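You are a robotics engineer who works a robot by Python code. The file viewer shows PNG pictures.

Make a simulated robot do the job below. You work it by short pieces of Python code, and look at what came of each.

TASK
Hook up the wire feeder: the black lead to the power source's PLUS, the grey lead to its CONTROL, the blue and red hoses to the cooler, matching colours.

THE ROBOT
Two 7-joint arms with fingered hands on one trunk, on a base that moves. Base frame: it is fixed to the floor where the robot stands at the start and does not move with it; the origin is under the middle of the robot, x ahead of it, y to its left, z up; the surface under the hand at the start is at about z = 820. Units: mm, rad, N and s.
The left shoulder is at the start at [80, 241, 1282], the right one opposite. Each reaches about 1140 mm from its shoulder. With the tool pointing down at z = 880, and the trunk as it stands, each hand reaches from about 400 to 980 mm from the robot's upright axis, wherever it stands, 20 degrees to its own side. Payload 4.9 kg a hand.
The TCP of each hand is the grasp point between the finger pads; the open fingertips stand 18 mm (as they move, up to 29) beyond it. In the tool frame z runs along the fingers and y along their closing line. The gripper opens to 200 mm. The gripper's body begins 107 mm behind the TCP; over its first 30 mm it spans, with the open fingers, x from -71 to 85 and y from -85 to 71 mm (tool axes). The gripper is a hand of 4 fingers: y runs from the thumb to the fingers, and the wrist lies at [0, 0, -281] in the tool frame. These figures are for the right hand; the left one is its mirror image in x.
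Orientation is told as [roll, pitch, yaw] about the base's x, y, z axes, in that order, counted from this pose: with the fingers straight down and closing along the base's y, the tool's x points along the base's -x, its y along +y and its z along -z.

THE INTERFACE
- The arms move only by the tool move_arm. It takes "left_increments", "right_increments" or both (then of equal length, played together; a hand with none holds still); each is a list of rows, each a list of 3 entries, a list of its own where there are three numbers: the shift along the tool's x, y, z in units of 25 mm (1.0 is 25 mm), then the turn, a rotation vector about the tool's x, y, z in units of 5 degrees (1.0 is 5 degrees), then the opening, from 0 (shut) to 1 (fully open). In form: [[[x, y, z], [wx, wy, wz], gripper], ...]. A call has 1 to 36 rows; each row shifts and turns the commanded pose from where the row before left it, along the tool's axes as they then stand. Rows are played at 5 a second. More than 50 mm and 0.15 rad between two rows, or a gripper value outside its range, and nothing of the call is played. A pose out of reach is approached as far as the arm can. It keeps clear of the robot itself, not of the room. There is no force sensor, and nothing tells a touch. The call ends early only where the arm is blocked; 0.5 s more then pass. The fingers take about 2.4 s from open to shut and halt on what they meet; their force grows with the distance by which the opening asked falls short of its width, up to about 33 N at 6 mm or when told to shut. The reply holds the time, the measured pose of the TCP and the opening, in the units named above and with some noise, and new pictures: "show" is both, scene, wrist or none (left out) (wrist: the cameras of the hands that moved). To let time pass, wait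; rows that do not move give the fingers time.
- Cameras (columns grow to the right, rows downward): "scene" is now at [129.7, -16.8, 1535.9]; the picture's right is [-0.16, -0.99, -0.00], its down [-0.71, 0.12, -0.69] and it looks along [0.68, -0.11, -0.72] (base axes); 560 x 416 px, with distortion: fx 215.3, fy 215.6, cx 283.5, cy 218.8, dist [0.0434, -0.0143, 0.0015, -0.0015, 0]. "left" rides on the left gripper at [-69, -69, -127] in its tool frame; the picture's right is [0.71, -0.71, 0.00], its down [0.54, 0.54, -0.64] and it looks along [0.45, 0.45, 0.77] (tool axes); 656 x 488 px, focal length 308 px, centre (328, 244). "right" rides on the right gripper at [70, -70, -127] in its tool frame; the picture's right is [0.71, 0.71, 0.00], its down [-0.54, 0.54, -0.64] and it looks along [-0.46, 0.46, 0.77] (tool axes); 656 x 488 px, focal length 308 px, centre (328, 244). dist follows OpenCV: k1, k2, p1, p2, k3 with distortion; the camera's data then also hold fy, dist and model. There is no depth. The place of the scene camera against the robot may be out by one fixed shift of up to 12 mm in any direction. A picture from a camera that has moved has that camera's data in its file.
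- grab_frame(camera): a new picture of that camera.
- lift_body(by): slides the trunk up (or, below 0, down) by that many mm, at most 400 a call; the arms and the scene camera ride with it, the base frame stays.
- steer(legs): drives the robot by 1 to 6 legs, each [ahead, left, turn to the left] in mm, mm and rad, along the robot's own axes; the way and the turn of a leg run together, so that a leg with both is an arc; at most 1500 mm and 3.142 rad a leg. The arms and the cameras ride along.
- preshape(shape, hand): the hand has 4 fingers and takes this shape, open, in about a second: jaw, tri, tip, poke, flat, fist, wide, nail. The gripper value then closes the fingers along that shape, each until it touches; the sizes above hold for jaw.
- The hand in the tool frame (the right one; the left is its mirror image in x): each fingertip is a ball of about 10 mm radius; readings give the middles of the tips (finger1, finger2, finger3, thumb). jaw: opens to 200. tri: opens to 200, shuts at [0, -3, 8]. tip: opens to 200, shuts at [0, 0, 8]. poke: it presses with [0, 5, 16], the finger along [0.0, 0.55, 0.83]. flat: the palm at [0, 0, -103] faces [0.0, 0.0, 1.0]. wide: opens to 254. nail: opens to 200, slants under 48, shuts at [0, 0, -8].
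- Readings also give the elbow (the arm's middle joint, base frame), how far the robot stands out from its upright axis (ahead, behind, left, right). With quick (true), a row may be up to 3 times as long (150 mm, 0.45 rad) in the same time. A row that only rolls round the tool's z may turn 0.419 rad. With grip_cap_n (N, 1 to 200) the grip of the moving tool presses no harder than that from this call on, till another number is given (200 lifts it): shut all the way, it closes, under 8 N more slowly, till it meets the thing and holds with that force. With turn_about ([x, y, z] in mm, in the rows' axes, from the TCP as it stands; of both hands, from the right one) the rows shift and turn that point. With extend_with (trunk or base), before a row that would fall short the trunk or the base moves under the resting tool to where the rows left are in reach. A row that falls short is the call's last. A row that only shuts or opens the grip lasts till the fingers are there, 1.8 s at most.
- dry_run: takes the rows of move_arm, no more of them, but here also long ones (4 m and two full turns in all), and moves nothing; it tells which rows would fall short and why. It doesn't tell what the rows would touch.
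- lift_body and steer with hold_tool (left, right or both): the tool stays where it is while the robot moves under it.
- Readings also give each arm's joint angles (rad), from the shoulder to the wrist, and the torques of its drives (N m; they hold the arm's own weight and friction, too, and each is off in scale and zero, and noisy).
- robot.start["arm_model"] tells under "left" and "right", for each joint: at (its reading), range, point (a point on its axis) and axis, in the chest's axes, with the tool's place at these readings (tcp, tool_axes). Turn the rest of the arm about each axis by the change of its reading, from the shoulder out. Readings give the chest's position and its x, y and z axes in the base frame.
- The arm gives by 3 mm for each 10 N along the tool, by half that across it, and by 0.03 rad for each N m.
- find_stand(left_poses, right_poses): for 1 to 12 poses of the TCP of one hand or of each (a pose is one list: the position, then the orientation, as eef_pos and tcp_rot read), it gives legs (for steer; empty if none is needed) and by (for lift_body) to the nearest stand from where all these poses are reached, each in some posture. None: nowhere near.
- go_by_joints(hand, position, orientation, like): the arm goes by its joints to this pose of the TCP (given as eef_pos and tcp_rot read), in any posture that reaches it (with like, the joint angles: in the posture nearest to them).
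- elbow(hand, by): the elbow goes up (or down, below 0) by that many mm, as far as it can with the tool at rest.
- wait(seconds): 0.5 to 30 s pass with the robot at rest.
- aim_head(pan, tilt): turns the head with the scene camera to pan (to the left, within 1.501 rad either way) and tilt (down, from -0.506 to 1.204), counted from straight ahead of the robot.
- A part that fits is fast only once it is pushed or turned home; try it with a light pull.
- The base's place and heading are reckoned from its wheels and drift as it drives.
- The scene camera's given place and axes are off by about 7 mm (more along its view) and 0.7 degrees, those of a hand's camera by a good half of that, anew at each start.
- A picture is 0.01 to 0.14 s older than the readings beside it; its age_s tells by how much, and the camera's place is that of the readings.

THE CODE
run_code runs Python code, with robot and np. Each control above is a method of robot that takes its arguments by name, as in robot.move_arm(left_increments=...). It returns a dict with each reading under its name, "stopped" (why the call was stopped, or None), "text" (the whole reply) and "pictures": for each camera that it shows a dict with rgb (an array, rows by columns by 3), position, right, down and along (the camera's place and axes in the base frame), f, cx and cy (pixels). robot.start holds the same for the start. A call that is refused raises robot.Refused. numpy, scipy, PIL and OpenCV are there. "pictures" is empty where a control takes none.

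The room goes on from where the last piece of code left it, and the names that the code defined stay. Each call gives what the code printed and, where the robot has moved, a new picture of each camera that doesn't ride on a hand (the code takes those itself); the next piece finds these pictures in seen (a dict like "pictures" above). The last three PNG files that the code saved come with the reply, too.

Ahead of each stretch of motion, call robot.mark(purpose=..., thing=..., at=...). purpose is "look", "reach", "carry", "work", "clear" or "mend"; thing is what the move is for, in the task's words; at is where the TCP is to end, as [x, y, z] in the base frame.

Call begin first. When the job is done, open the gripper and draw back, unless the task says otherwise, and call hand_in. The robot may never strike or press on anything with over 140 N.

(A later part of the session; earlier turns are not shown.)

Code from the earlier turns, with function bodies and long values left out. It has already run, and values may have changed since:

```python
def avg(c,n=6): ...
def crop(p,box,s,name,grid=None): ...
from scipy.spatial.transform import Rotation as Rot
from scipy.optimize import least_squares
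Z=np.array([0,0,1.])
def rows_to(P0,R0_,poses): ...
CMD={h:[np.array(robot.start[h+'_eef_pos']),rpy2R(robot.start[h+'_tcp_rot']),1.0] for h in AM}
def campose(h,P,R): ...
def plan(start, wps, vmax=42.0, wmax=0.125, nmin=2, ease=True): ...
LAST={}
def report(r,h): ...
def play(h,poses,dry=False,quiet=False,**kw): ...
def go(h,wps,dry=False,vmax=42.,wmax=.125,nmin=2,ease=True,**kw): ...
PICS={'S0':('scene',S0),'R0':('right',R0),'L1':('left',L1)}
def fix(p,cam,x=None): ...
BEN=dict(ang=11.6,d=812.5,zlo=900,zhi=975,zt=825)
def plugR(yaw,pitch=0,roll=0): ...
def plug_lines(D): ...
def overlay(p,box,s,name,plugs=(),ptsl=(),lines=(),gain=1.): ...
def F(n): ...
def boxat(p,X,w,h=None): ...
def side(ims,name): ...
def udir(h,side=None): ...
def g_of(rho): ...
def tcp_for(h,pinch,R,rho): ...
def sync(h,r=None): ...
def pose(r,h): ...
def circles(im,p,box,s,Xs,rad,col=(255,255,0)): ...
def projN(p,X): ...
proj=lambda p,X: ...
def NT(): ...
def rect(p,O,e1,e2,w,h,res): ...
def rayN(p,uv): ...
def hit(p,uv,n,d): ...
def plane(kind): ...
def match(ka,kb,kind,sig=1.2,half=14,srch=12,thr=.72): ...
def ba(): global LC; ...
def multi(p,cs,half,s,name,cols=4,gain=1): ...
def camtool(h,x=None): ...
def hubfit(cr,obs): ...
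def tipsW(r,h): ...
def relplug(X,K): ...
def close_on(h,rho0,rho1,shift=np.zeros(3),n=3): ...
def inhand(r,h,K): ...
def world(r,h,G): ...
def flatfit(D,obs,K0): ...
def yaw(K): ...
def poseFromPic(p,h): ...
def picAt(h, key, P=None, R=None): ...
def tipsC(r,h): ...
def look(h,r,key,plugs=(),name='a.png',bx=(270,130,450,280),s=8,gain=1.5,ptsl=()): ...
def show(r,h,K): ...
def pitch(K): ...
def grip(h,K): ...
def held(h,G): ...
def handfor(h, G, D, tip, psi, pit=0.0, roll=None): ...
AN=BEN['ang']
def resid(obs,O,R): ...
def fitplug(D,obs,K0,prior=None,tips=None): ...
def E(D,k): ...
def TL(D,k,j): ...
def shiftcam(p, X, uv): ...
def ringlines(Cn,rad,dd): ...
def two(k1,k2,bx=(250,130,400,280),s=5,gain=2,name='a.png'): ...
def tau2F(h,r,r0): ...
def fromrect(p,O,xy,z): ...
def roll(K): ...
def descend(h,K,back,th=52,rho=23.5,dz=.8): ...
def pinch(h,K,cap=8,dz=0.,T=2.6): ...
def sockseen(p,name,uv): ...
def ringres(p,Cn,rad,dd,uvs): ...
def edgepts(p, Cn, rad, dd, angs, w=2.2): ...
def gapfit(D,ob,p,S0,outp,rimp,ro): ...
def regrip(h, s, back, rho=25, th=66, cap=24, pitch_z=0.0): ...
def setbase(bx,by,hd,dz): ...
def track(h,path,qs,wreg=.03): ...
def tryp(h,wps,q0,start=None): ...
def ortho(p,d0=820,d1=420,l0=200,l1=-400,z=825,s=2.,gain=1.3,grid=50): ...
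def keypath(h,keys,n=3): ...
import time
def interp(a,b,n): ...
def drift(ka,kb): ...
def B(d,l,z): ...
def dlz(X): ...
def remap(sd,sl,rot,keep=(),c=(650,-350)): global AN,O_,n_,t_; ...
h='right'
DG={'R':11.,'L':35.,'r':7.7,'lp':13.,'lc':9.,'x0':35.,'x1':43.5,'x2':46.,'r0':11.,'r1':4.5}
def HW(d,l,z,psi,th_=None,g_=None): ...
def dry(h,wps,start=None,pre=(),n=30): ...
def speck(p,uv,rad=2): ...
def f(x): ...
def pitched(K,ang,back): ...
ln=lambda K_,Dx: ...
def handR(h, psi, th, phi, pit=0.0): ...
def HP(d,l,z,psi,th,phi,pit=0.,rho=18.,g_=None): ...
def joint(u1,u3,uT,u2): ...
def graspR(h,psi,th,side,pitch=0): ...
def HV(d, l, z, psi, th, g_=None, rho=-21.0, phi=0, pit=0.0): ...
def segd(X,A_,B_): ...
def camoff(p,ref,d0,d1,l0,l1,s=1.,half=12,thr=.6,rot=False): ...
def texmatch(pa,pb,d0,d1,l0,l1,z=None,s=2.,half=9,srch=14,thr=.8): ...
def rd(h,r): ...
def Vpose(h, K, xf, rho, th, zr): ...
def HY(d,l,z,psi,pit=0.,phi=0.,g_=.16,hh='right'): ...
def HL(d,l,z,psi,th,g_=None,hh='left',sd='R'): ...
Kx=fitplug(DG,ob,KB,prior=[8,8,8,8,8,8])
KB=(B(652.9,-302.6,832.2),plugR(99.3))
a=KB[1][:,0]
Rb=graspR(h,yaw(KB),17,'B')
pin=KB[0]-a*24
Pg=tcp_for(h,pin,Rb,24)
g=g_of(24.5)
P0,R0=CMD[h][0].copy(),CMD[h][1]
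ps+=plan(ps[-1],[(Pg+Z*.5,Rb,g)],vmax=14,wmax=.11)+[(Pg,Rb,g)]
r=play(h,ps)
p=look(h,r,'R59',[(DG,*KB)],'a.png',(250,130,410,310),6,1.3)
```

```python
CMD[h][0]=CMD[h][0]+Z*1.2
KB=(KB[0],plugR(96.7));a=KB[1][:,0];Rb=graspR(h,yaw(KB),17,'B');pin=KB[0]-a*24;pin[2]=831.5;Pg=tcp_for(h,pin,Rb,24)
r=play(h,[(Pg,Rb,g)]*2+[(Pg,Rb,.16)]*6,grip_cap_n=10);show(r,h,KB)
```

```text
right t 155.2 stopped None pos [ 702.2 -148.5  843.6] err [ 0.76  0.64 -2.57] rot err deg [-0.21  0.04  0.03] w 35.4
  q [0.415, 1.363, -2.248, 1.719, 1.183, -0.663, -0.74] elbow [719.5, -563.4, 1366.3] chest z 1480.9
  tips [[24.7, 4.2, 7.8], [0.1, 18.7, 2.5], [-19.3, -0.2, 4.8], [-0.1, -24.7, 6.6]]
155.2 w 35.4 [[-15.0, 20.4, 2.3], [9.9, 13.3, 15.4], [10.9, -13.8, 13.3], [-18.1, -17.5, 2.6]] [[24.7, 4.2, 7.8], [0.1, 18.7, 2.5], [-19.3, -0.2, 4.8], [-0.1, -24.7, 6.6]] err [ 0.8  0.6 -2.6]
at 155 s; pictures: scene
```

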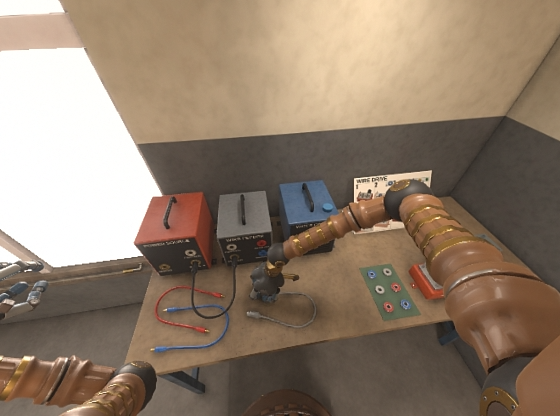

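```python
p=look(h,r,'R60',[(DG,*KB)],'a.png',(250,130,410,310),6,1.3)
```

```text
cam-derived err [-0.86  0.65 -2.81]
at 155 s; pictures: a.png
```

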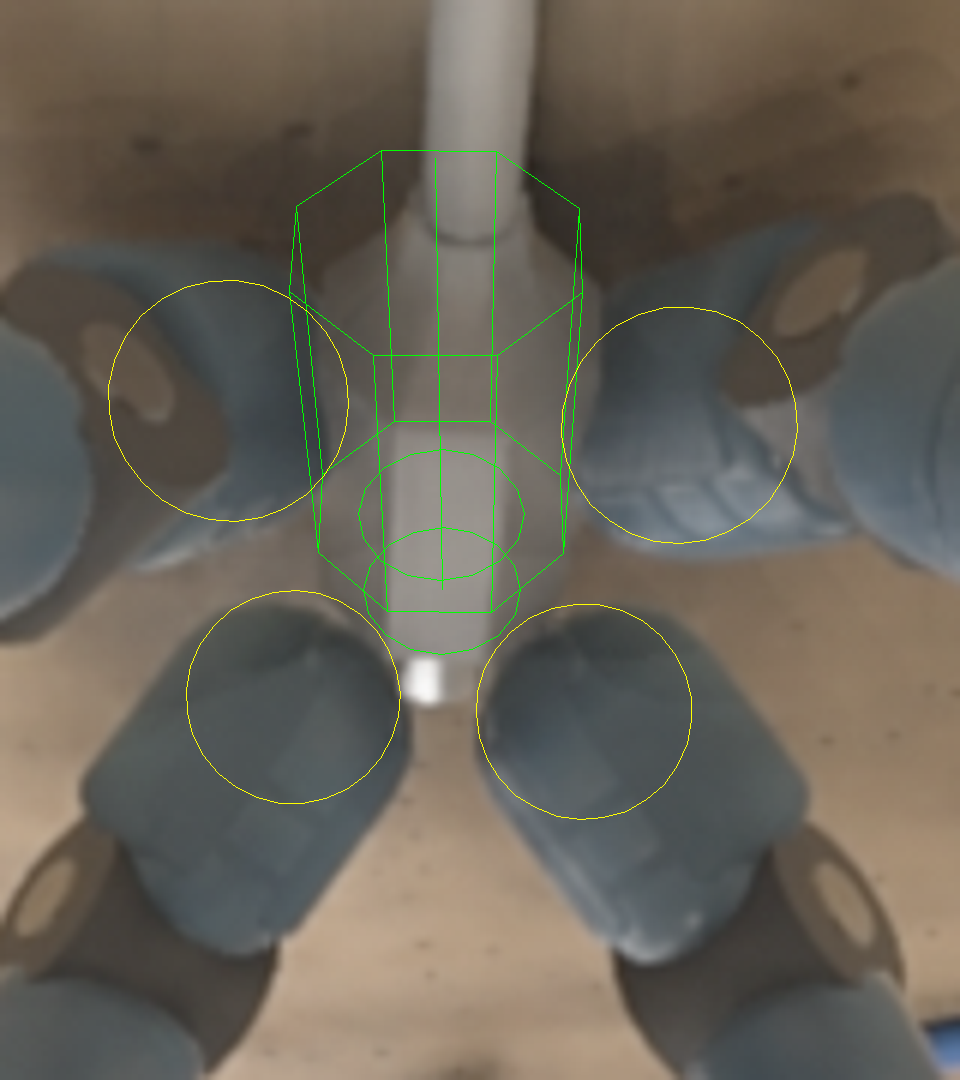

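```python
CMD[h][0]=CMD[h][0]-Z*2.2
from scipy.optimize import minimize
class Rod:
    # units: m, and weight per length = 1. Y: held plug (shoulder pose), X: free plug
    def __init__(s,Lg=.19,Wp=.25,side=1,leg=.138,Rb=.07,rc=.0037,Rp=.0112,Lt=.045,N=20,mu=.6,gj=.8):
        s.N=N;s.L=2*leg+np.pi*Rb;s.ds=s.L/N;s.EI=Lg**3;s.Wp=Wp;s.rc=rc;s.Rp=Rp;s.Lt=Lt;s.mu=mu;s.gj=gj
        e=np.r_[0,(np.arange(N)+.5)*s.ds,s.L];ang=np.clip((e-leg)/Rb,0,np.pi);s.rest=-side*np.diff(ang);s.dl=np.diff(e)
        s.w=np.zeros((N+1,3));s.prev=None;s.obst=None
    def shape(s,w,O,R):
        Rr=Rot.from_rotvec((w+np.c_[np.zeros((s.N+1,2)),s.rest]).reshape(-1,3)).as_matrix().reshape(-1,3,3)
        Fs=[];P=[O-R[:,0]*s.Lt];Fm=R
        for i in range(s.N+1):
            Fm=Fm@Rr[i];Fs.append(Fm)
            if i<s.N: P.append(P[-1]-Fm[:,0]*s.ds)
        ax=-Fm[:,0];P=np.array(P);pl=P[-1]+ax*np.array([.012,s.Lt-.015,s.Lt,s.Lt+.012])[:,None]
        return P,pl,Fs
    def EG(s,x,O,R,ret=False):
        w=x.reshape(-1,3);P,pl,Fs=s.shape(w,O,R);X=np.r_[P,pl];m=np.r_[np.full(s.N+1,s.ds),0,s.Wp,0,0];m[[0,s.N]]*=.5
        rad=np.r_[np.full(s.N+1,s.rc),s.Rp,s.Rp,s.Rp,s.Rp*.68];zt=BEN['zt']/1000;on=dlz(X*1000)[:,0]>437
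        pen=np.maximum(zt+rad-X[:,2],0)*(on&(X[:,2]>zt-.02));kc=150.;K=s.EI*np.array([s.gj,1,1])/s.dl[:,None]
        E=.5*(K*w*w).sum()+(m*X[:,2]).sum()+.5*kc*(pen**2).sum();G=np.zeros_like(X);G[:,2]=m-kc*pen
        if s.obst is not None:
            for i in range(len(X)):
                v=X[i]-s.obst;dd=np.linalg.norm(v,axis=1);j=dd.argmin();q=rad[i]+.012-dd[j]
                if q>0: E+=.5*kc*q*q;G[i]-=kc*q*v[j]/dd[j]
        if s.prev is not None:
            dx=(X-s.prev[0])[:,:2];nn=np.sqrt((dx**2).sum(1)+1e-6);E+=(s.mu*s.prev[1]*nn).sum();G[:,:2]+=(s.mu*s.prev[1]/nn)[:,None]*dx
        Fc=np.cumsum(G[::-1],0)[::-1];Mc=np.cumsum(np.cross(X,G)[::-1],0)[::-1]
        T=Mc[:s.N+1]-np.cross(X[:s.N+1],Fc[:s.N+1]);v=w+np.c_[np.zeros((s.N+1,2)),s.rest];g=np.zeros_like(w)
        for i in range(s.N+1):
            t=Fs[i].T@T[i];a=np.linalg.norm(v[i])+1e-9;c=np.cross(v[i],t);g[i]=t+(1-np.cos(a))/a**2*c+(a-np.sin(a))/a**3*np.cross(v[i],c)
        if ret: return X,kc*pen,R.T@(-(Mc[0]-np.cross(O-R[:,0]*.02,Fc[0]))),-Fc[0]
        return E*100,(g+K*w).ravel()*100
    def step(s,K):
        O,R=K[0]/1000,K[1];s.w=minimize(s.EG,s.w.ravel(),args=(O,R),jac=True,method='L-BFGS-B',options=dict(maxiter=250)).x.reshape(-1,3)
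        X,Nf,M,Fy=s.EG(s.w.ravel(),O,R,True);s.prev=(X,Nf);s.X=X*1000;s.M=M;return s.X
    def init(s,K,tip,tail,via=()):
        O,R=K[0]/1000,K[1]
        def f(x):
            P,pl,_=s.shape(np.c_[np.zeros((s.N+1,2)),x],O,R);return np.concatenate([x*3,(pl[-1]-tip/1000)[:2]*300,(P[-1]-tail/1000)[:2]*300]+[[np.linalg.norm((P-v/1000)[:,:2],axis=1).min()*30] for v in via])
        s.w=np.c_[np.zeros((s.N+1,2)),least_squares(f,np.zeros(s.N+1)).x];P,pl,_=s.shape(s.w,O,R);X=np.r_[P,pl];s.prev=(X,np.r_[np.full(s.N+1,s.ds),s.Wp/2,0,s.Wp/2,0]);s.step(K)
    def info(s):
        a=dlz(s.X[-1])-dlz(s.X[s.N]);return 'X shoulder %s head %.0f pitch %.0f  apex %s  M/w(roll,pitch,yaw) %s'%(dlz(s.X[-2]).round(),np.degrees(np.arctan2(a[1],a[0])),np.degrees(np.arcsin(a[2]/np.linalg.norm(a))),dlz(s.X[s.N//2]).round(),s.M.round(3))
def KK(d,l,z,psi,pit=0,phi=0): return B(d,l,z),plugR(AN+psi,pit,phi)
def runrod(rod,keys,n=3,pr=True):
    for k0,k1 in zip(keys[:-1],keys[1:]):
        for t in np.linspace(0,1,n+1)[1:]: rod.step(KK(*(np.array(k0)*(1-t)+np.array(k1)*t)))
        if pr: print(k1,rod.info())
# check against the first lift: the free plug stayed flat
ims=[];t0=time.time()
for Lg in (.14,.19,.24):
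    rod=Rod(Lg=Lg,side=-1);k0=(475,-709,832.2,180,0,0);rod.init(KK(*k0),B(466,-569,832),B(523,-569,832));runrod(rod,[k0,(498,-659,1009,150,35,0)],n=4)
    pts=list(rod.X);ims.append(overlay(F('S44'),(310,240,410,340),4.5,None,lines=list(zip(pts[:-1],pts[1:]))))
side(ims,'a.png');print(time.time()-t0)
```

```text
(498, -659, 1009, 150, 35, 0) X shoulder [ 499. -564.  832.] head 172 pitch 2  apex [ 704. -694.  836.]  M/w(roll,pitch,yaw) [ 0.   -0.02  0.01]
(498, -659, 1009, 150, 35, 0) X shoulder [ 575. -585.  679.] head 147 pitch -37  apex [ 704. -749.  846.]  M/w(roll,pitch,yaw) [-0.06  0.16  0.09]
(498, -659, 1009, 150, 35, 0) X shoulder [ 479. -561.  832.] head 165 pitch 1  apex [ 699. -699.  841.]  M/w(roll,pitch,yaw) [ 0.02 -0.03  0.  ]
5.153897285461426
at 155 s; pictures: a.png
```

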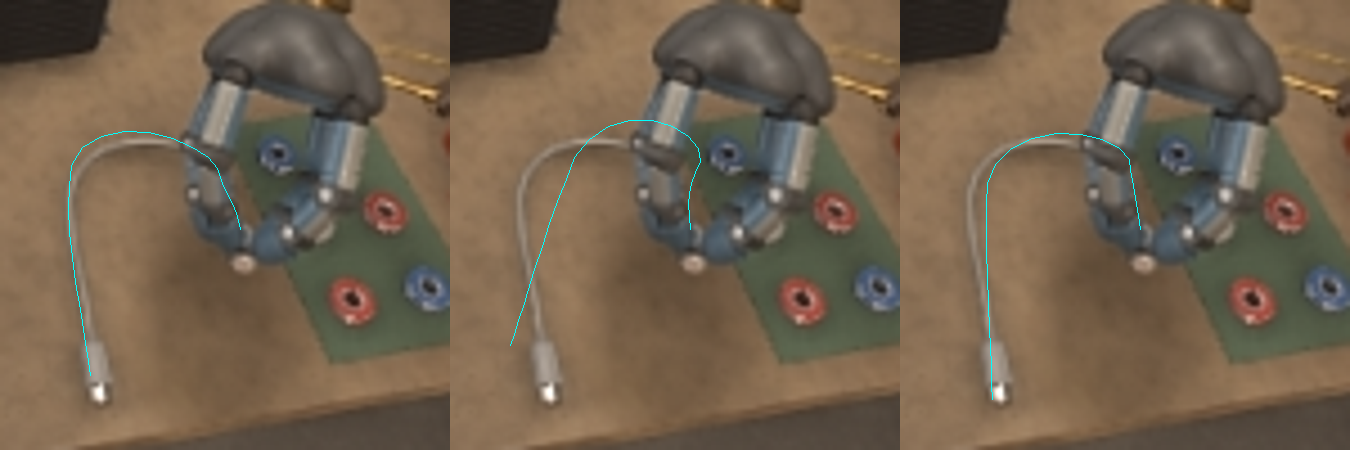

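```python
_EG=Rod.EG
def EG2(s,x,O,R,ret=False):
    w=x.reshape(-1,3);P,pl,Fs=s.shape(w,O,R);X=np.r_[P,pl];m=np.r_[np.full(s.N+1,s.ds),0,s.Wp,0,0];m[[0,s.N]]*=.5
    rad=np.r_[np.full(s.N+1,s.rc),s.Rp,s.Rp,s.Rp,s.Rp*.68];zt=BEN['zt']/1000;on=dlz(s.prev[0]*1000)[:,0]>437
    pen=np.maximum(zt+rad-X[:,2],0)*on;kc=200.;K=s.EI*np.array([s.gj,1,1])/s.dl[:,None]
    E=.5*(K*w*w).sum()+(m*X[:,2]).sum()+.5*kc*(pen**2).sum();G=np.zeros_like(X);G[:,2]=m-kc*pen
    if s.obst is not None:
        v=X[:,None]-s.obst[None];dd=np.linalg.norm(v,axis=2);j=dd.argmin(1);ii=np.arange(len(X));q=np.maximum(rad+.012-dd[ii,j],0);E+=.5*kc*(q*q).sum();G-=kc*(q/dd[ii,j])[:,None]*v[ii,j]
    dx=(X-s.prev[0])[:,:2];nn=np.sqrt((dx**2).sum(1)+2e-7);E+=(s.mu*s.prev[1]*nn).sum();G[:,:2]+=(s.mu*s.prev[1]/nn)[:,None]*dx
    Fc=np.cumsum(G[::-1],0)[::-1];Mc=np.cumsum(np.cross(X,G)[::-1],0)[::-1]
    T=Mc[:s.N+1]-np.cross(X[:s.N+1],Fc[:s.N+1]);v=w+np.c_[np.zeros((s.N+1,2)),s.rest]
    t=np.einsum('nji,nj->ni',np.array(Fs),T);a=np.linalg.norm(v,axis=1)[:,None]+1e-6;c=np.cross(v,t);g=t+(1-np.cos(a))/a**2*c+(a-np.sin(a))/a**3*np.cross(v,c)
    if ret: return X,kc*pen,R.T@(-(Mc[0]-np.cross(O-R[:,0]*.02,Fc[0]))),-Fc[0]
    return E*100,(g+K*w).ravel()*100
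Rod.EG=EG2
def step2(s,K):
    O,R=K[0]/1000,K[1];s.w=minimize(s.EG,s.w.ravel(),args=(O,R),jac=True,method='L-BFGS-B',options=dict(maxiter=600,maxcor=30)).x.reshape(-1,3)
    X,Nf,M,Fy=s.EG(s.w.ravel(),O,R,True);s.prev=(X,Nf);s.X=X*1000;s.M=M;return s.X
Rod.step=step2
t0=time.time();k0=(652,-300,835,83,0,0)
for Lg,Wp in ((.16,.4),(.22,.3)):
    for keys in ([(660,-330,900,72,0,0),(685,-420,970,30,0,0),(700,-480,1000,-15,0,0),(700,-480,1000,-15,-15,0),(700,-480,1060,-15,-15,0),(700,-480,1120,-15,0,0),(700,-480,1180,-15,20,0)],):
        rod=Rod(Lg=Lg,Wp=Wp,side=1,mu=.8);rod.init(KK(*k0),B(577,-243,832),B(556,-297,832),via=[B(510,-470,825),B(570,-525,825)]);print(Lg,Wp,rod.info());runrod(rod,[k0]+keys)
print(time.time()-t0)
```

```text
0.16 0.4 X shoulder [ 572. -255.  832.] head 70 pitch 3  apex [ 544. -521.  824.]  M/w(roll,pitch,yaw) [ 0.   -0.01  0.01]
(660, -330, 900, 72, 0, 0) X shoulder [ 571. -255.  832.] head 72 pitch 1  apex [ 532. -526.  827.]  M/w(roll,pitch,yaw) [-0.01 -0.03  0.01]
(685, -420, 970, 30, 0, 0) X shoulder [ 572. -256.  831.] head 70 pitch -0  apex [ 484. -522.  852.]  M/w(roll,pitch,yaw) [-0.01 -0.03  0.01]
(700, -480, 1000, -15, 0, 0) X shoulder [ 572. -256.  832.] head 69 pitch 1  apex [ 472. -504.  877.]  M/w(roll,pitch,yaw) [-0.01 -0.04  0.03]
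(700, -480, 1000, -15, -15, 0) X shoulder [ 573. -256.  832.] head 68 pitch 2  apex [ 475. -497.  889.]  M/w(roll,pitch,yaw) [-0.01 -0.06  0.03]
(700, -480, 1060, -15, -15, 0) X shoulder [ 575. -256.  830.] head 63 pitch -8  apex [ 471. -479.  944.]  M/w(roll,pitch,yaw) [-0.01 -0.07  0.02]
(700, -480, 1120, -15, 0, 0) X shoulder [ 576. -256.  831.] head 67 pitch -14  apex [ 489. -482.  962.]  M/w(roll,pitch,yaw) [-0.01 -0.07  0.02]
(700, -480, 1180, -15, 20, 0) X shoulder [ 577. -256.  831.] head 77 pitch -18  apex [ 524. -490.  973.]  M/w(roll,pitch,yaw) [-0.01 -0.06  0.01]
0.22 0.3 X shoulder [ 572. -256.  832.] head 70 pitch 2  apex [ 541. -521.  824.]  M/w(roll,pitch,yaw) [-0.   -0.02  0.02]
(660, -330, 900, 72, 0, 0) X shoulder [ 573. -259.  832.] head 66 pitch 1  apex [ 513. -522.  837.]  M/w(roll,pitch,yaw) [-0.01 -0.05  0.  ]
(685, -420, 970, 30, 0, 0) X shoulder [ 576. -262.  832.] head 58 pitch 1  apex [ 461. -508.  864.]  M/w(roll,pitch,yaw) [-0.03 -0.08  0.  ]
(700, -480, 1000, -15, 0, 0) X shoulder [ 584. -262.  831.] head 41 pitch -11  apex [ 433. -459.  928.]  M/w(roll,pitch,yaw) [-0.02 -0.06  0.06]
(700, -480, 1000, -15, -15, 0) X shoulder [ 586. -260.  832.] head 36 pitch -27  apex [ 431. -427.  983.]  M/w(roll,pitch,yaw) [-0.03 -0.07  0.04]
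(700, -480, 1060, -15, -15, 0) X shoulder [ 588. -260.  835.] head 36 pitch -41  apex [ 442. -400. 1027.]  M/w(roll,pitch,yaw) [-0.03 -0.08  0.01]
(700, -480, 1120, -15, 0, 0) X shoulder [ 589. -261.  836.] head 42 pitch -40  apex [ 449. -415. 1024.]  M/w(roll,pitch,yaw) [-0.03 -0.08  0.01]
(700, -480, 1180, -15, 20, 0) X shoulder [ 592. -264.  835.] head 53 pitch -38  apex [ 474. -446. 1016.]  M/w(roll,pitch,yaw) [-0.02 -0.07  0.03]
3.5045242309570312
at 155 s; pictures: none, as the robot has not moved
```

```python
for keys in ([(660,-330,900,72,0,0),(670,-390,1000,25,0,0),(660,-420,1090,-25,0,0),(660,-420,1140,-45,0,0),(700,-450,1180,-45,0,0),(700,-450,1100,-45,0,0)],
             [(660,-330,900,72,0,0),(670,-390,1000,25,0,10),(660,-440,1080,-20,0,25),(700,-480,1120,-25,0,40),(700,-480,1060,-25,0,40)]):
    for Lg,Wp in ((.16,.4),(.19,.35),(.22,.3)):
        rod=Rod(Lg=Lg,Wp=Wp,side=1,mu=.8);rod.init(KK(*k0),B(577,-243,832),B(556,-297,832),via=[B(510,-470,825),B(570,-525,825)]);print(Lg,Wp);runrod(rod,[k0]+keys[:2],pr=False);runrod(rod,keys[1:])
```

```text
0.16 0.4
(660, -420, 1090, -25, 0, 0) X shoulder [ 581. -259.  830.] head 42 pitch -8  apex [ 424. -417.  965.]  M/w(roll,pitch,yaw) [-0.01 -0.05  0.03]
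(660, -420, 1140, -45, 0, 0) X shoulder [ 582. -255.  833.] head 10 pitch -34  apex [ 425. -317. 1041.]  M/w(roll,pitch,yaw) [-0.01 -0.04  0.03]
(700, -450, 1180, -45, 0, 0) X shoulder [ 586. -258.  835.] head 37 pitch -45  apex [ 471. -367. 1063.]  M/w(roll,pitch,yaw) [-0.01 -0.05  0.03]
(700, -450, 1100, -45, 0, 0) X shoulder [ 585. -260.  831.] head 43 pitch -16  apex [ 461. -415.  996.]  M/w(roll,pitch,yaw) [-0.01 -0.05  0.05]
0.19 0.35
(660, -420, 1090, -25, 0, 0) X shoulder [ 583. -258.  832.] head 15 pitch -29  apex [ 403. -352. 1009.]  M/w(roll,pitch,yaw) [-0.02 -0.05  0.03]
(660, -420, 1140, -45, 0, 0) X shoulder [ 588. -252.  837.] head -32 pitch -58  apex [ 461. -234. 1078.]  M/w(roll,pitch,yaw) [-0.02 -0.04  0.02]
(700, -450, 1180, -45, 0, 0) X shoulder [ 590. -255.  838.] head -10 pitch -72  apex [ 496. -275. 1101.]  M/w(roll,pitch,yaw) [-0.02 -0.06  0.02]
(700, -450, 1100, -45, 0, 0) X shoulder [ 591. -253.  837.] head -33 pitch -65  apex [ 489. -265. 1083.]  M/w(roll,pitch,yaw) [-0.01 -0.02  0.03]
0.22 0.3
(660, -420, 1090, -25, 0, 0) X shoulder [ 585. -259.  835.] head -3 pitch -45  apex [ 412. -304. 1039.]  M/w(roll,pitch,yaw) [-0.03 -0.05  0.03]
(660, -420, 1140, -45, 0, 0) X shoulder [ 590. -256.  838.] head -46 pitch -63  apex [ 480. -216. 1085.]  M/w(roll,pitch,yaw) [-0.03 -0.06  0.02]
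(700, -450, 1180, -45, 0, 0) X shoulder [ 611. -269.  839.] head -31 pitch -72  apex [ 515. -258. 1102.]  M/w(roll,pitch,yaw) [-0.03 -0.08  0.01]
(700, -450, 1100, -45, 0, 0) X shoulder [ 675. -306.  836.] head -41 pitch -47  apex [ 521. -246. 1049.]  M/w(roll,pitch,yaw) [-0.03 -0.05  0.02]
0.16 0.4
(660, -440, 1080, -20, 0, 25) X shoulder [ 584. -263.  830.] head 43 pitch -6  apex [ 431. -444.  942.]  M/w(roll,pitch,yaw) [-0.01 -0.04  0.05]
(700, -480, 1120, -25, 0, 40) X shoulder [ 585. -263.  831.] head 54 pitch -15  apex [ 483. -472.  967.]  M/w(roll,pitch,yaw) [-0.01 -0.04  0.06]
(700, -480, 1060, -25, 0, 40) X shoulder [ 585. -262.  831.] head 52 pitch -2  apex [ 478. -484.  915.]  M/w(roll,pitch,yaw) [-0.01 -0.03  0.07]
0.19 0.35
(660, -440, 1080, -20, 0, 25) X shoulder [ 581. -259.  832.] head 23 pitch -25  apex [ 405. -391.  985.]  M/w(roll,pitch,yaw) [-0.02 -0.04  0.06]
(700, -480, 1120, -25, 0, 40) X shoulder [ 584. -261.  834.] head 38 pitch -37  apex [ 452. -423. 1012.]  M/w(roll,pitch,yaw) [-0.03 -0.04  0.07]
(700, -480, 1060, -25, 0, 40) X shoulder [ 584. -261.  832.] head 37 pitch -22  apex [ 443. -444.  964.]  M/w(roll,pitch,yaw) [-0.02 -0.03  0.08]
0.22 0.3
(660, -440, 1080, -20, 0, 25) X shoulder [ 585. -262.  835.] head 7 pitch -43  apex [ 407. -343. 1021.]  M/w(roll,pitch,yaw) [-0.03 -0.05  0.05]
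(700, -480, 1120, -25, 0, 40) X shoulder [ 588. -264.  837.] head 23 pitch -54  apex [ 452. -375. 1048.]  M/w(roll,pitch,yaw) [-0.04 -0.05  0.07]
(700, -480, 1060, -25, 0, 40) X shoulder [ 590. -264.  836.] head 20 pitch -47  apex [ 440. -387. 1018.]  M/w(roll,pitch,yaw) [-0.03 -0.02  0.07]
at 155 s; pictures: none, as the robot has not moved
```

```python
GY=grip(h,(KB[0]+KB[1]@[6,1.2,0],plugR(yaw(KB)-2)))
def HYK(h,G,d,l,z,psi,pit=0,phi=0,g_=None):
    O,Rk=KK(d,l,z,psi,pit,phi);R_=Rk@G[1].T;return (O-R_@G[0],R_,CMD[h][2] if g_ is None else g_)
print(dlz(held(h,GY)[0]))
w1=[HYK(h,GY,657,-312,875,77),HYK(h,GY,668,-365,960,45)];w2=[HYK(h,GY,668,-400,1030,8),HYK(h,GY,660,-412,1075,-20)]
dry(h,w1+w2+[HYK(h,GY,700,-330,1075,-15),HYK(h,GY,730,-220,1060,-10),HYK(h,GY,650,-320,850,-30,-20)],n=36)
robot.mark(purpose='carry',thing='grey lead',at=w2[-1][0].round().tolist())
r=go(h,w1,vmax=26,wmax=.11);print(r['right_grip_width'])
```

```text
[ 652.38 -296.5   832.2 ]
26 ['every row is in reach']
right t 157.4 stopped None pos [ 726.2 -210.   972.2] err [-0.11  1.85  0.43] rot err deg [ 0.02 -0.04  0.06] w 35.0
  q [0.653, 1.456, -2.08, 2.061, 0.976, -0.967, 0.012] elbow [704.5, -661.8, 1410.2] chest z 1482.3
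  tips [[26.2, 1.5, 7.1], [0.1, 17.6, 1.9], [-18.8, 1.0, 4.2], [-0.1, -24.7, 6.6]]
35.0
at 157 s; pictures: scene
```

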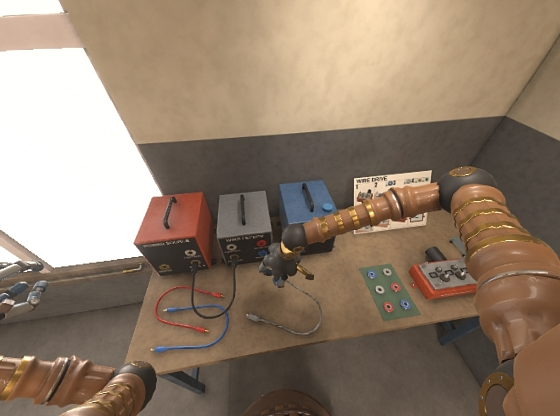

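```python
p=look(h,r,'R61',[(DG,*held(h,GY))],'a.png',(250,130,410,310),6,1.3)
PICS['S61']=('scene',avg('scene',6));crop(PICS['S61'][1],(200,220,360,360),7,'b.png');crop(PICS['R61'][1],(0,0,656,488),1.6,'c.png')
```

```text
cam-derived err [-1.24  0.68  0.17]
at 157 s; pictures: a.png, b.png, c.png
```

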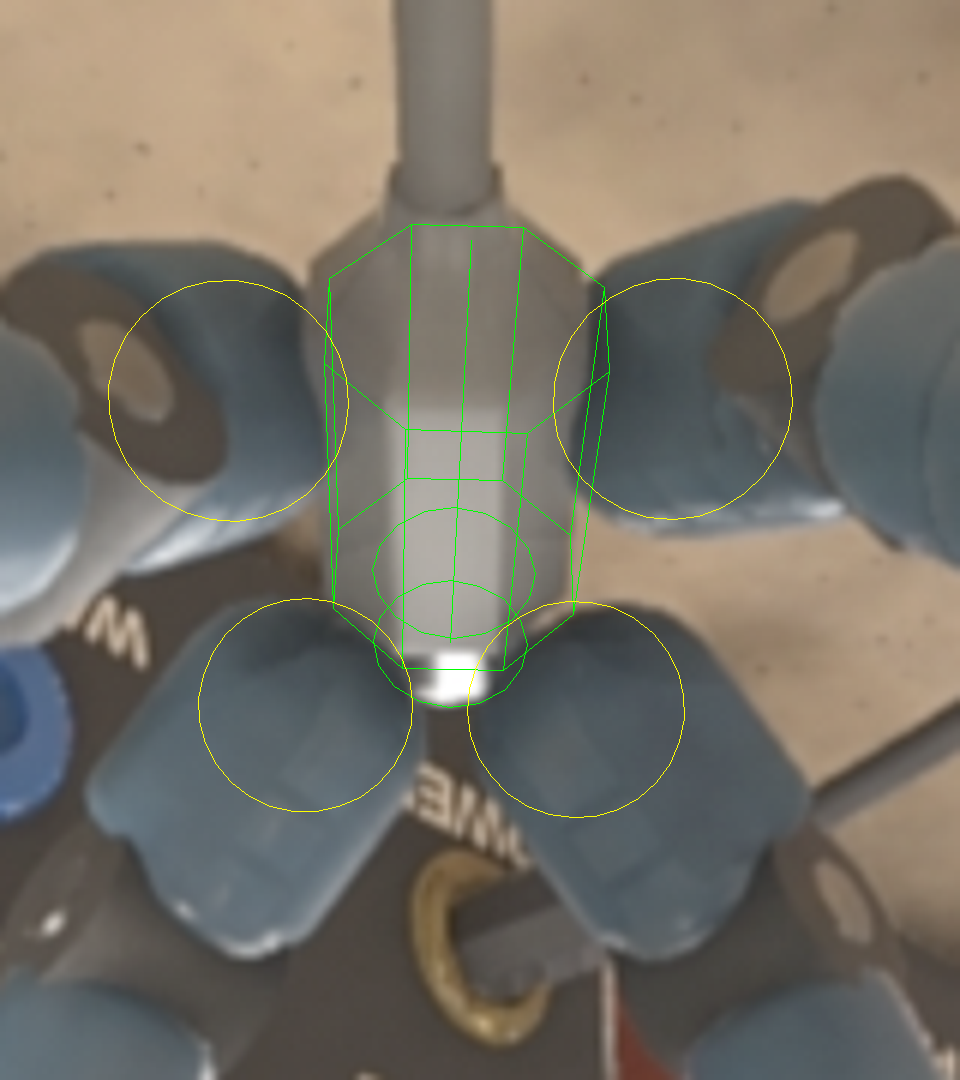

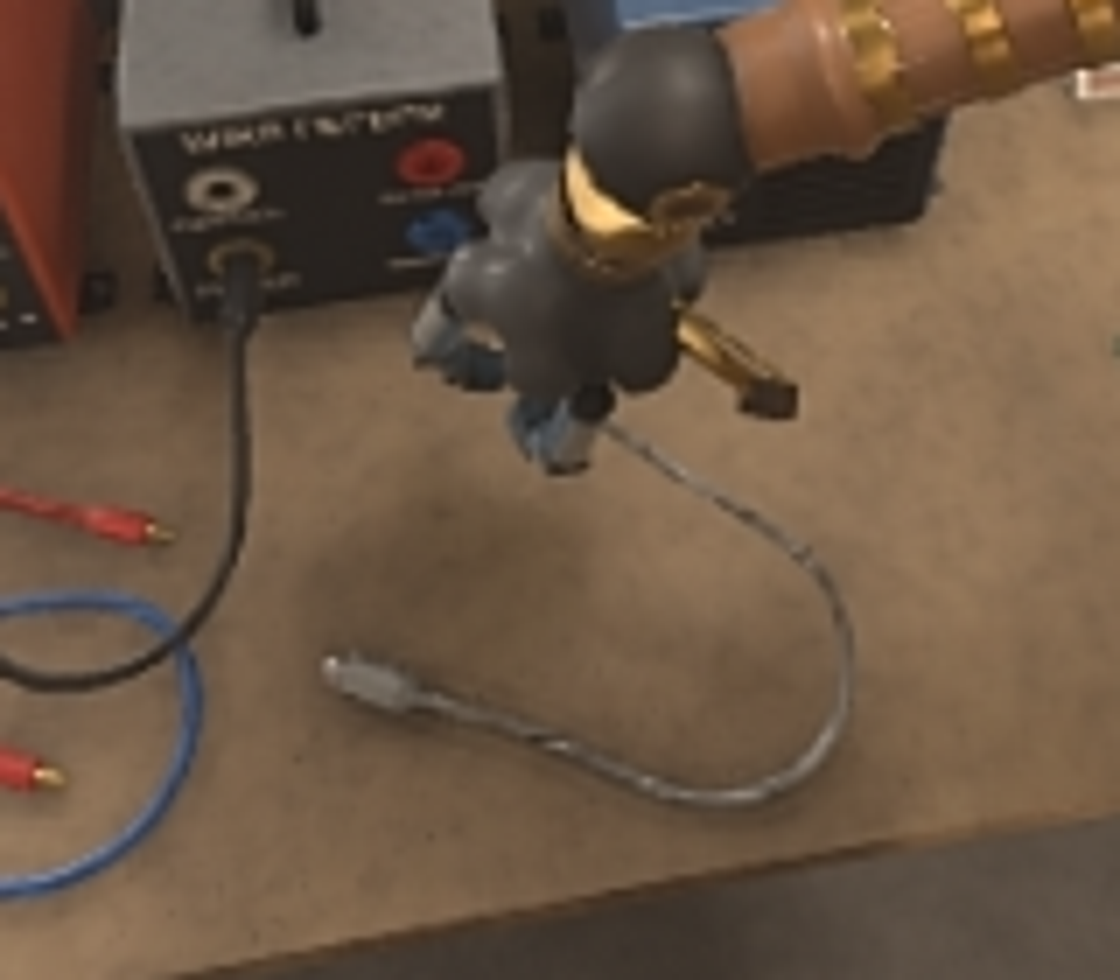

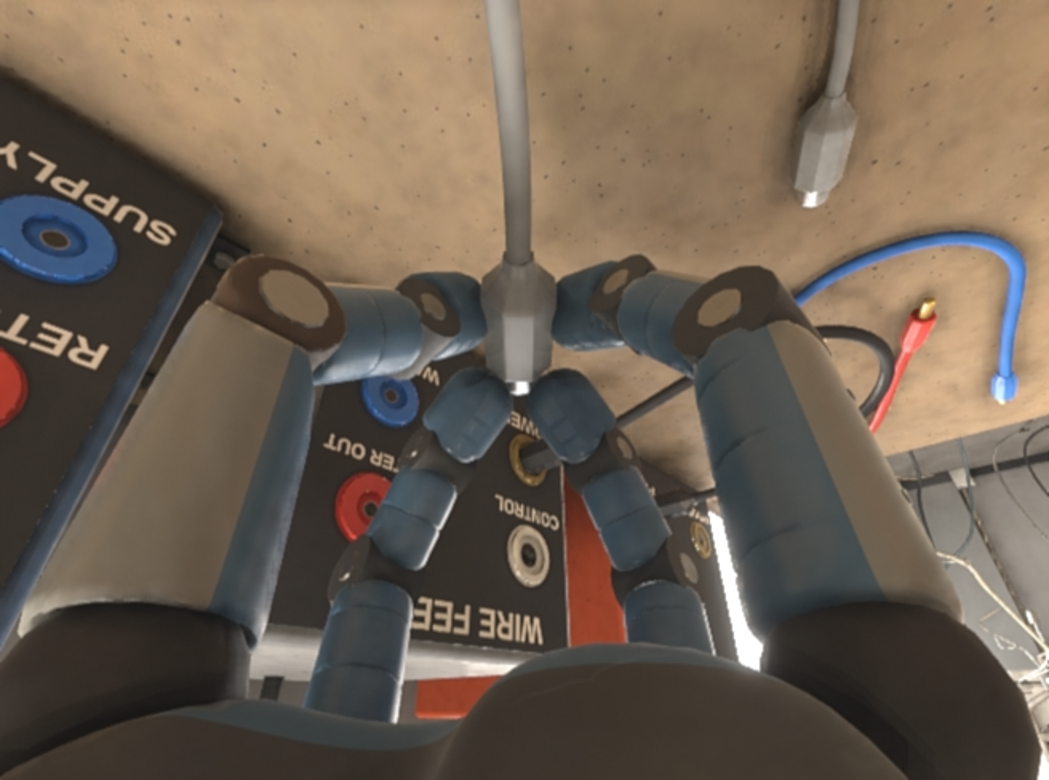

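```python
GY=grip(h,(held(h,GY)[0]+held(h,GY)[1]@[-1.5,-.7,0],plugR(AN+45,1)))
ims=[];im2=[];k0=(652,-297,833,83,0,0)
for Lg,Wp in ((.15,.4),(.18,.35),(.22,.3)):
    rod=Rod(Lg=Lg,Wp=Wp,side=1,mu=.8);rod.init(KK(*k0),B(577,-243,832),B(556,-297,832),via=[B(510,-470,825),B(570,-525,825)]);runrod(rod,[k0,(657,-312,875,77,0,0),(667,-366,960,45,1,0)])
    pts=list(rod.X);L_=list(zip(pts[:-1],pts[1:]));ims.append(overlay(F('S61'),(235,255,335,345),5,None,lines=L_));im2.append(overlay(p,(260,0,560,220),1.66,None,lines=[x for x in L_ if all((y-p['position'])@p['along']>40 for y in x)]))
    runrod(rod,[(667,-366,960,45,1,0),(668,-400,1030,8,0,0),(660,-412,1075,-20,0,0),(660,-412,1110,-28,0,0)])
side(ims,'a.png');side(im2,'b.png')
```

```text
(657, -312, 875, 77, 0, 0) X shoulder [ 571. -255.  832.] head 72 pitch 2  apex [ 541. -523.  825.]  M/w(roll,pitch,yaw) [-0.   -0.02  0.01]
(667, -366, 960, 45, 1, 0) X shoulder [ 572. -255.  831.] head 71 pitch -0  apex [ 509. -526.  846.]  M/w(roll,pitch,yaw) [-0.01 -0.03  0.02]
(668, -400, 1030, 8, 0, 0) X shoulder [ 572. -255.  832.] head 70 pitch 2  apex [ 477. -499.  887.]  M/w(roll,pitch,yaw) [-0.01 -0.04  0.02]
(660, -412, 1075, -20, 0, 0) X shoulder [ 582. -260.  831.] head 47 pitch -2  apex [ 432. -435.  942.]  M/w(roll,pitch,yaw) [-0.01 -0.05  0.03]
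(660, -412, 1110, -28, 0, 0) X shoulder [ 583. -260.  830.] head 34 pitch -11  apex [ 424. -397.  982.]  M/w(roll,pitch,yaw) [-0.01 -0.05  0.03]
(657, -312, 875, 77, 0, 0) X shoulder [ 572. -256.  832.] head 71 pitch 2  apex [ 536. -523.  826.]  M/w(roll,pitch,yaw) [-0.   -0.03  0.01]
(667, -366, 960, 45, 1, 0) X shoulder [ 574. -257.  832.] head 65 pitch 0  apex [ 487. -517.  854.]  M/w(roll,pitch,yaw) [-0.01 -0.04  0.02]
(668, -400, 1030, 8, 0, 0) X shoulder [ 575. -258.  832.] head 61 pitch 1  apex [ 457. -487.  897.]  M/w(roll,pitch,yaw) [-0.02 -0.06  0.03]
(660, -412, 1075, -20, 0, 0) X shoulder [ 583. -260.  831.] head 22 pitch -19  apex [ 402. -378.  983.]  M/w(roll,pitch,yaw) [-0.02 -0.05  0.03]
(660, -412, 1110, -28, 0, 0) X shoulder [ 585. -258.  833.] head 9 pitch -33  apex [ 409. -331. 1023.]  M/w(roll,pitch,yaw) [-0.02 -0.05  0.03]
(657, -312, 875, 77, 0, 0) X shoulder [ 573. -258.  832.] head 67 pitch 2  apex [ 526. -521.  830.]  M/w(roll,pitch,yaw) [-0.01 -0.04  0.01]
(667, -366, 960, 45, 1, 0) X shoulder [ 576. -261.  832.] head 58 pitch 1  apex [ 471. -508.  862.]  M/w(roll,pitch,yaw) [-0.03 -0.07  0.01]
(668, -400, 1030, 8, 0, 0) X shoulder [ 581. -263.  831.] head 31 pitch -18  apex [ 407. -427.  953.]  M/w(roll,pitch,yaw) [-0.03 -0.06  0.02]
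(660, -412, 1075, -20, 0, 0) X shoulder [ 583. -258.  834.] head 2 pitch -39  apex [ 403. -320. 1024.]  M/w(roll,pitch,yaw) [-0.03 -0.05  0.03]
(660, -412, 1110, -28, 0, 0) X shoulder [ 586. -256.  836.] head -11 pitch -50  apex [ 424. -278. 1054.]  M/w(roll,pitch,yaw) [-0.03 -0.05  0.02]
at 157 s; pictures: a.png, b.png
```

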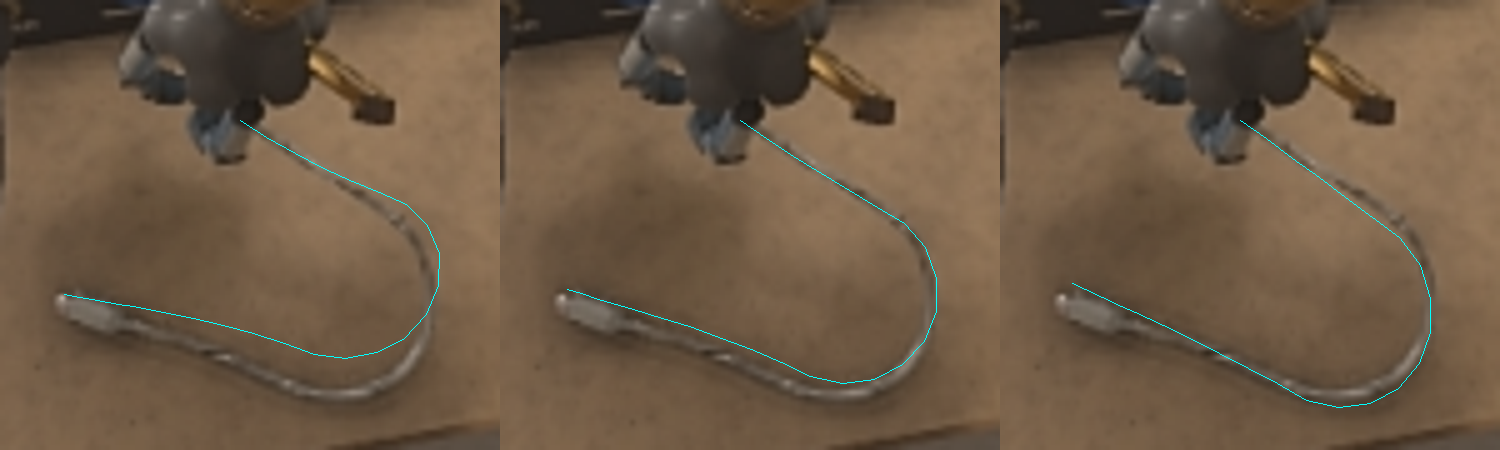

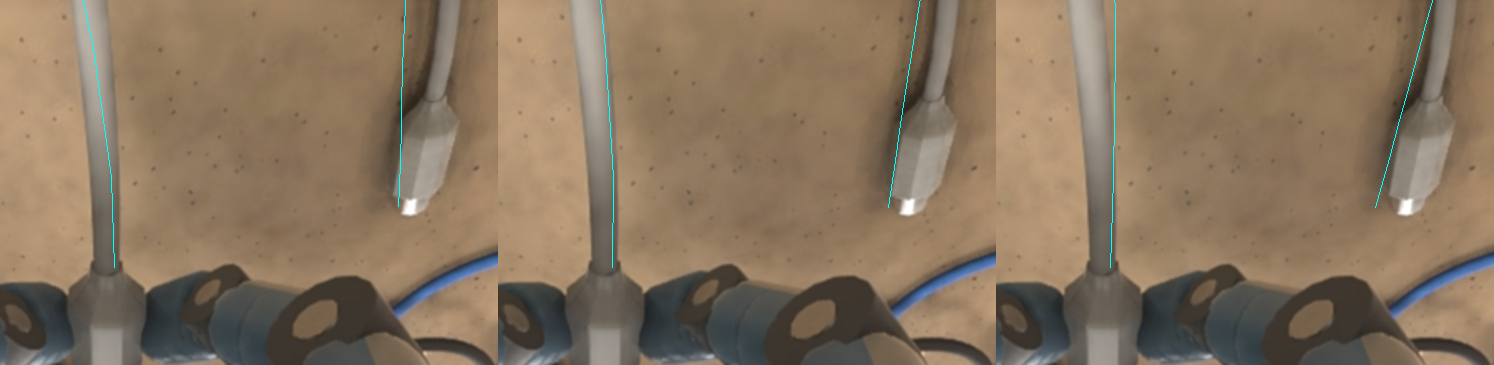

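```python
def resample(start,wps,n,vmax=42.,wmax=.125):
    # the same smooth path in exactly n rows
    lo,hi=.05,20
    for _ in range(30):
        f=(lo*hi)**.5;ps=plan(start,wps,vmax*f,wmax*f)
        if len(ps)==n: return ps
        if len(ps)>n: lo=f
        else: hi=f
    return ps+[ps[-1]]*(n-len(ps))
def play2(pl,pr,dry_=False,**kw):
    rl,rr=rows_to(*CMD['left'][:2],pl),rows_to(*CMD['right'][:2],pr)
    if dry_: x=robot.dry_run(left_increments=rl[:36],right_increments=rr[:36]);print(len(rl),x['text'].split('\n')[:-2]);return x
    for i in range(0,len(rl),36):
        r=robot.move_arm(left_increments=rl[i:i+36],right_increments=rr[i:i+36],**kw);j=min(i+36,len(rl))-1;LAST['r']=r
        for hh,pp in (('left',pl),('right',pr)): CMD[hh]=[np.array(pp[j][0],float),pp[j][1],pp[j][2]]
        if r['stopped']: print('STOPPED',r['text']);break
    report(r,'left');report(r,'right');return r
def plan2(wl,wr,vl=42.,vr=42.,wmax=.125):
    n=max(len(plan(CMD['left'],wl,vl,wmax)),len(plan(CMD['right'],wr,vr,wmax)));return resample(CMD['left'],wl,n),resample(CMD['right'],wr,n)
gl=g_of(25)
wl=[HL(660,60,1090,-10,48,gl),HL(600,-160,985,8,42,gl)];wr=[HYK(h,GY,668,-400,1030,8),HYK(h,GY,662,-414,1085,-22)]
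pl,pr=plan2(wl,wr,vr=26);x=play2(pl,pr,True)
if 'every row' in x['text']:
    robot.mark(purpose='reach',thing='grey lead',at=B(560,-262,850).round().tolist())
    r=play2(pl,pr)
```

```text
14 ['every row is in reach']
left t 161.3 stopped None pos [617.4 -16.7 986. ] err [0.29 2.24 1.  ] rot err deg [-0.16  0.02  0.13] w 51.3
  q [-0.25, -0.377, -0.105, 2.414, -0.36, -1.37, 1.213] elbow [54.5, -41.3, 1045.3] chest z 1476.8
  tips [[-35.5, -0.5, 8.5], [0.1, 35.0, 7.5], [35.3, -0.2, 7.7], [0.3, -34.9, 7.4]]
right t 161.3 stopped None pos [ 727.9 -251.3 1095.8] err [ 0.33  0.53 -1.1 ] rot err deg [-0.18  0.11  0.02] w 35.9
  q [0.632, 1.438, -1.77, 2.204, 1.084, -1.595, 1.162] elbow [711.2, -651.2, 1408.8] chest z 1476.8
  tips [[24.5, 1.5, 7.5], [1.4, 18.8, 2.9], [-18.3, 0.7, 4.8], [-0.1, -24.7, 6.6]]
at 161 s; pictures: scene
```

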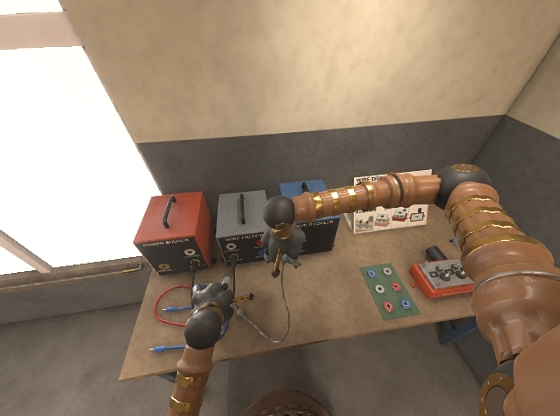

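```python
PICS['S62']=('scene',avg('scene',6));PICS['R62']=('right',avg('right',4));PICS['L62']=('left',avg('left',4))
crop(PICS['S62'][1],(160,180,380,380),5,'a.png');crop(PICS['R62'][1],(0,0,656,488),1.8,'b.png');crop(PICS['L62'][1],(0,0,656,488),1.8,'c.png')
```

```text
at 161 s; pictures: a.png, b.png, c.png
```

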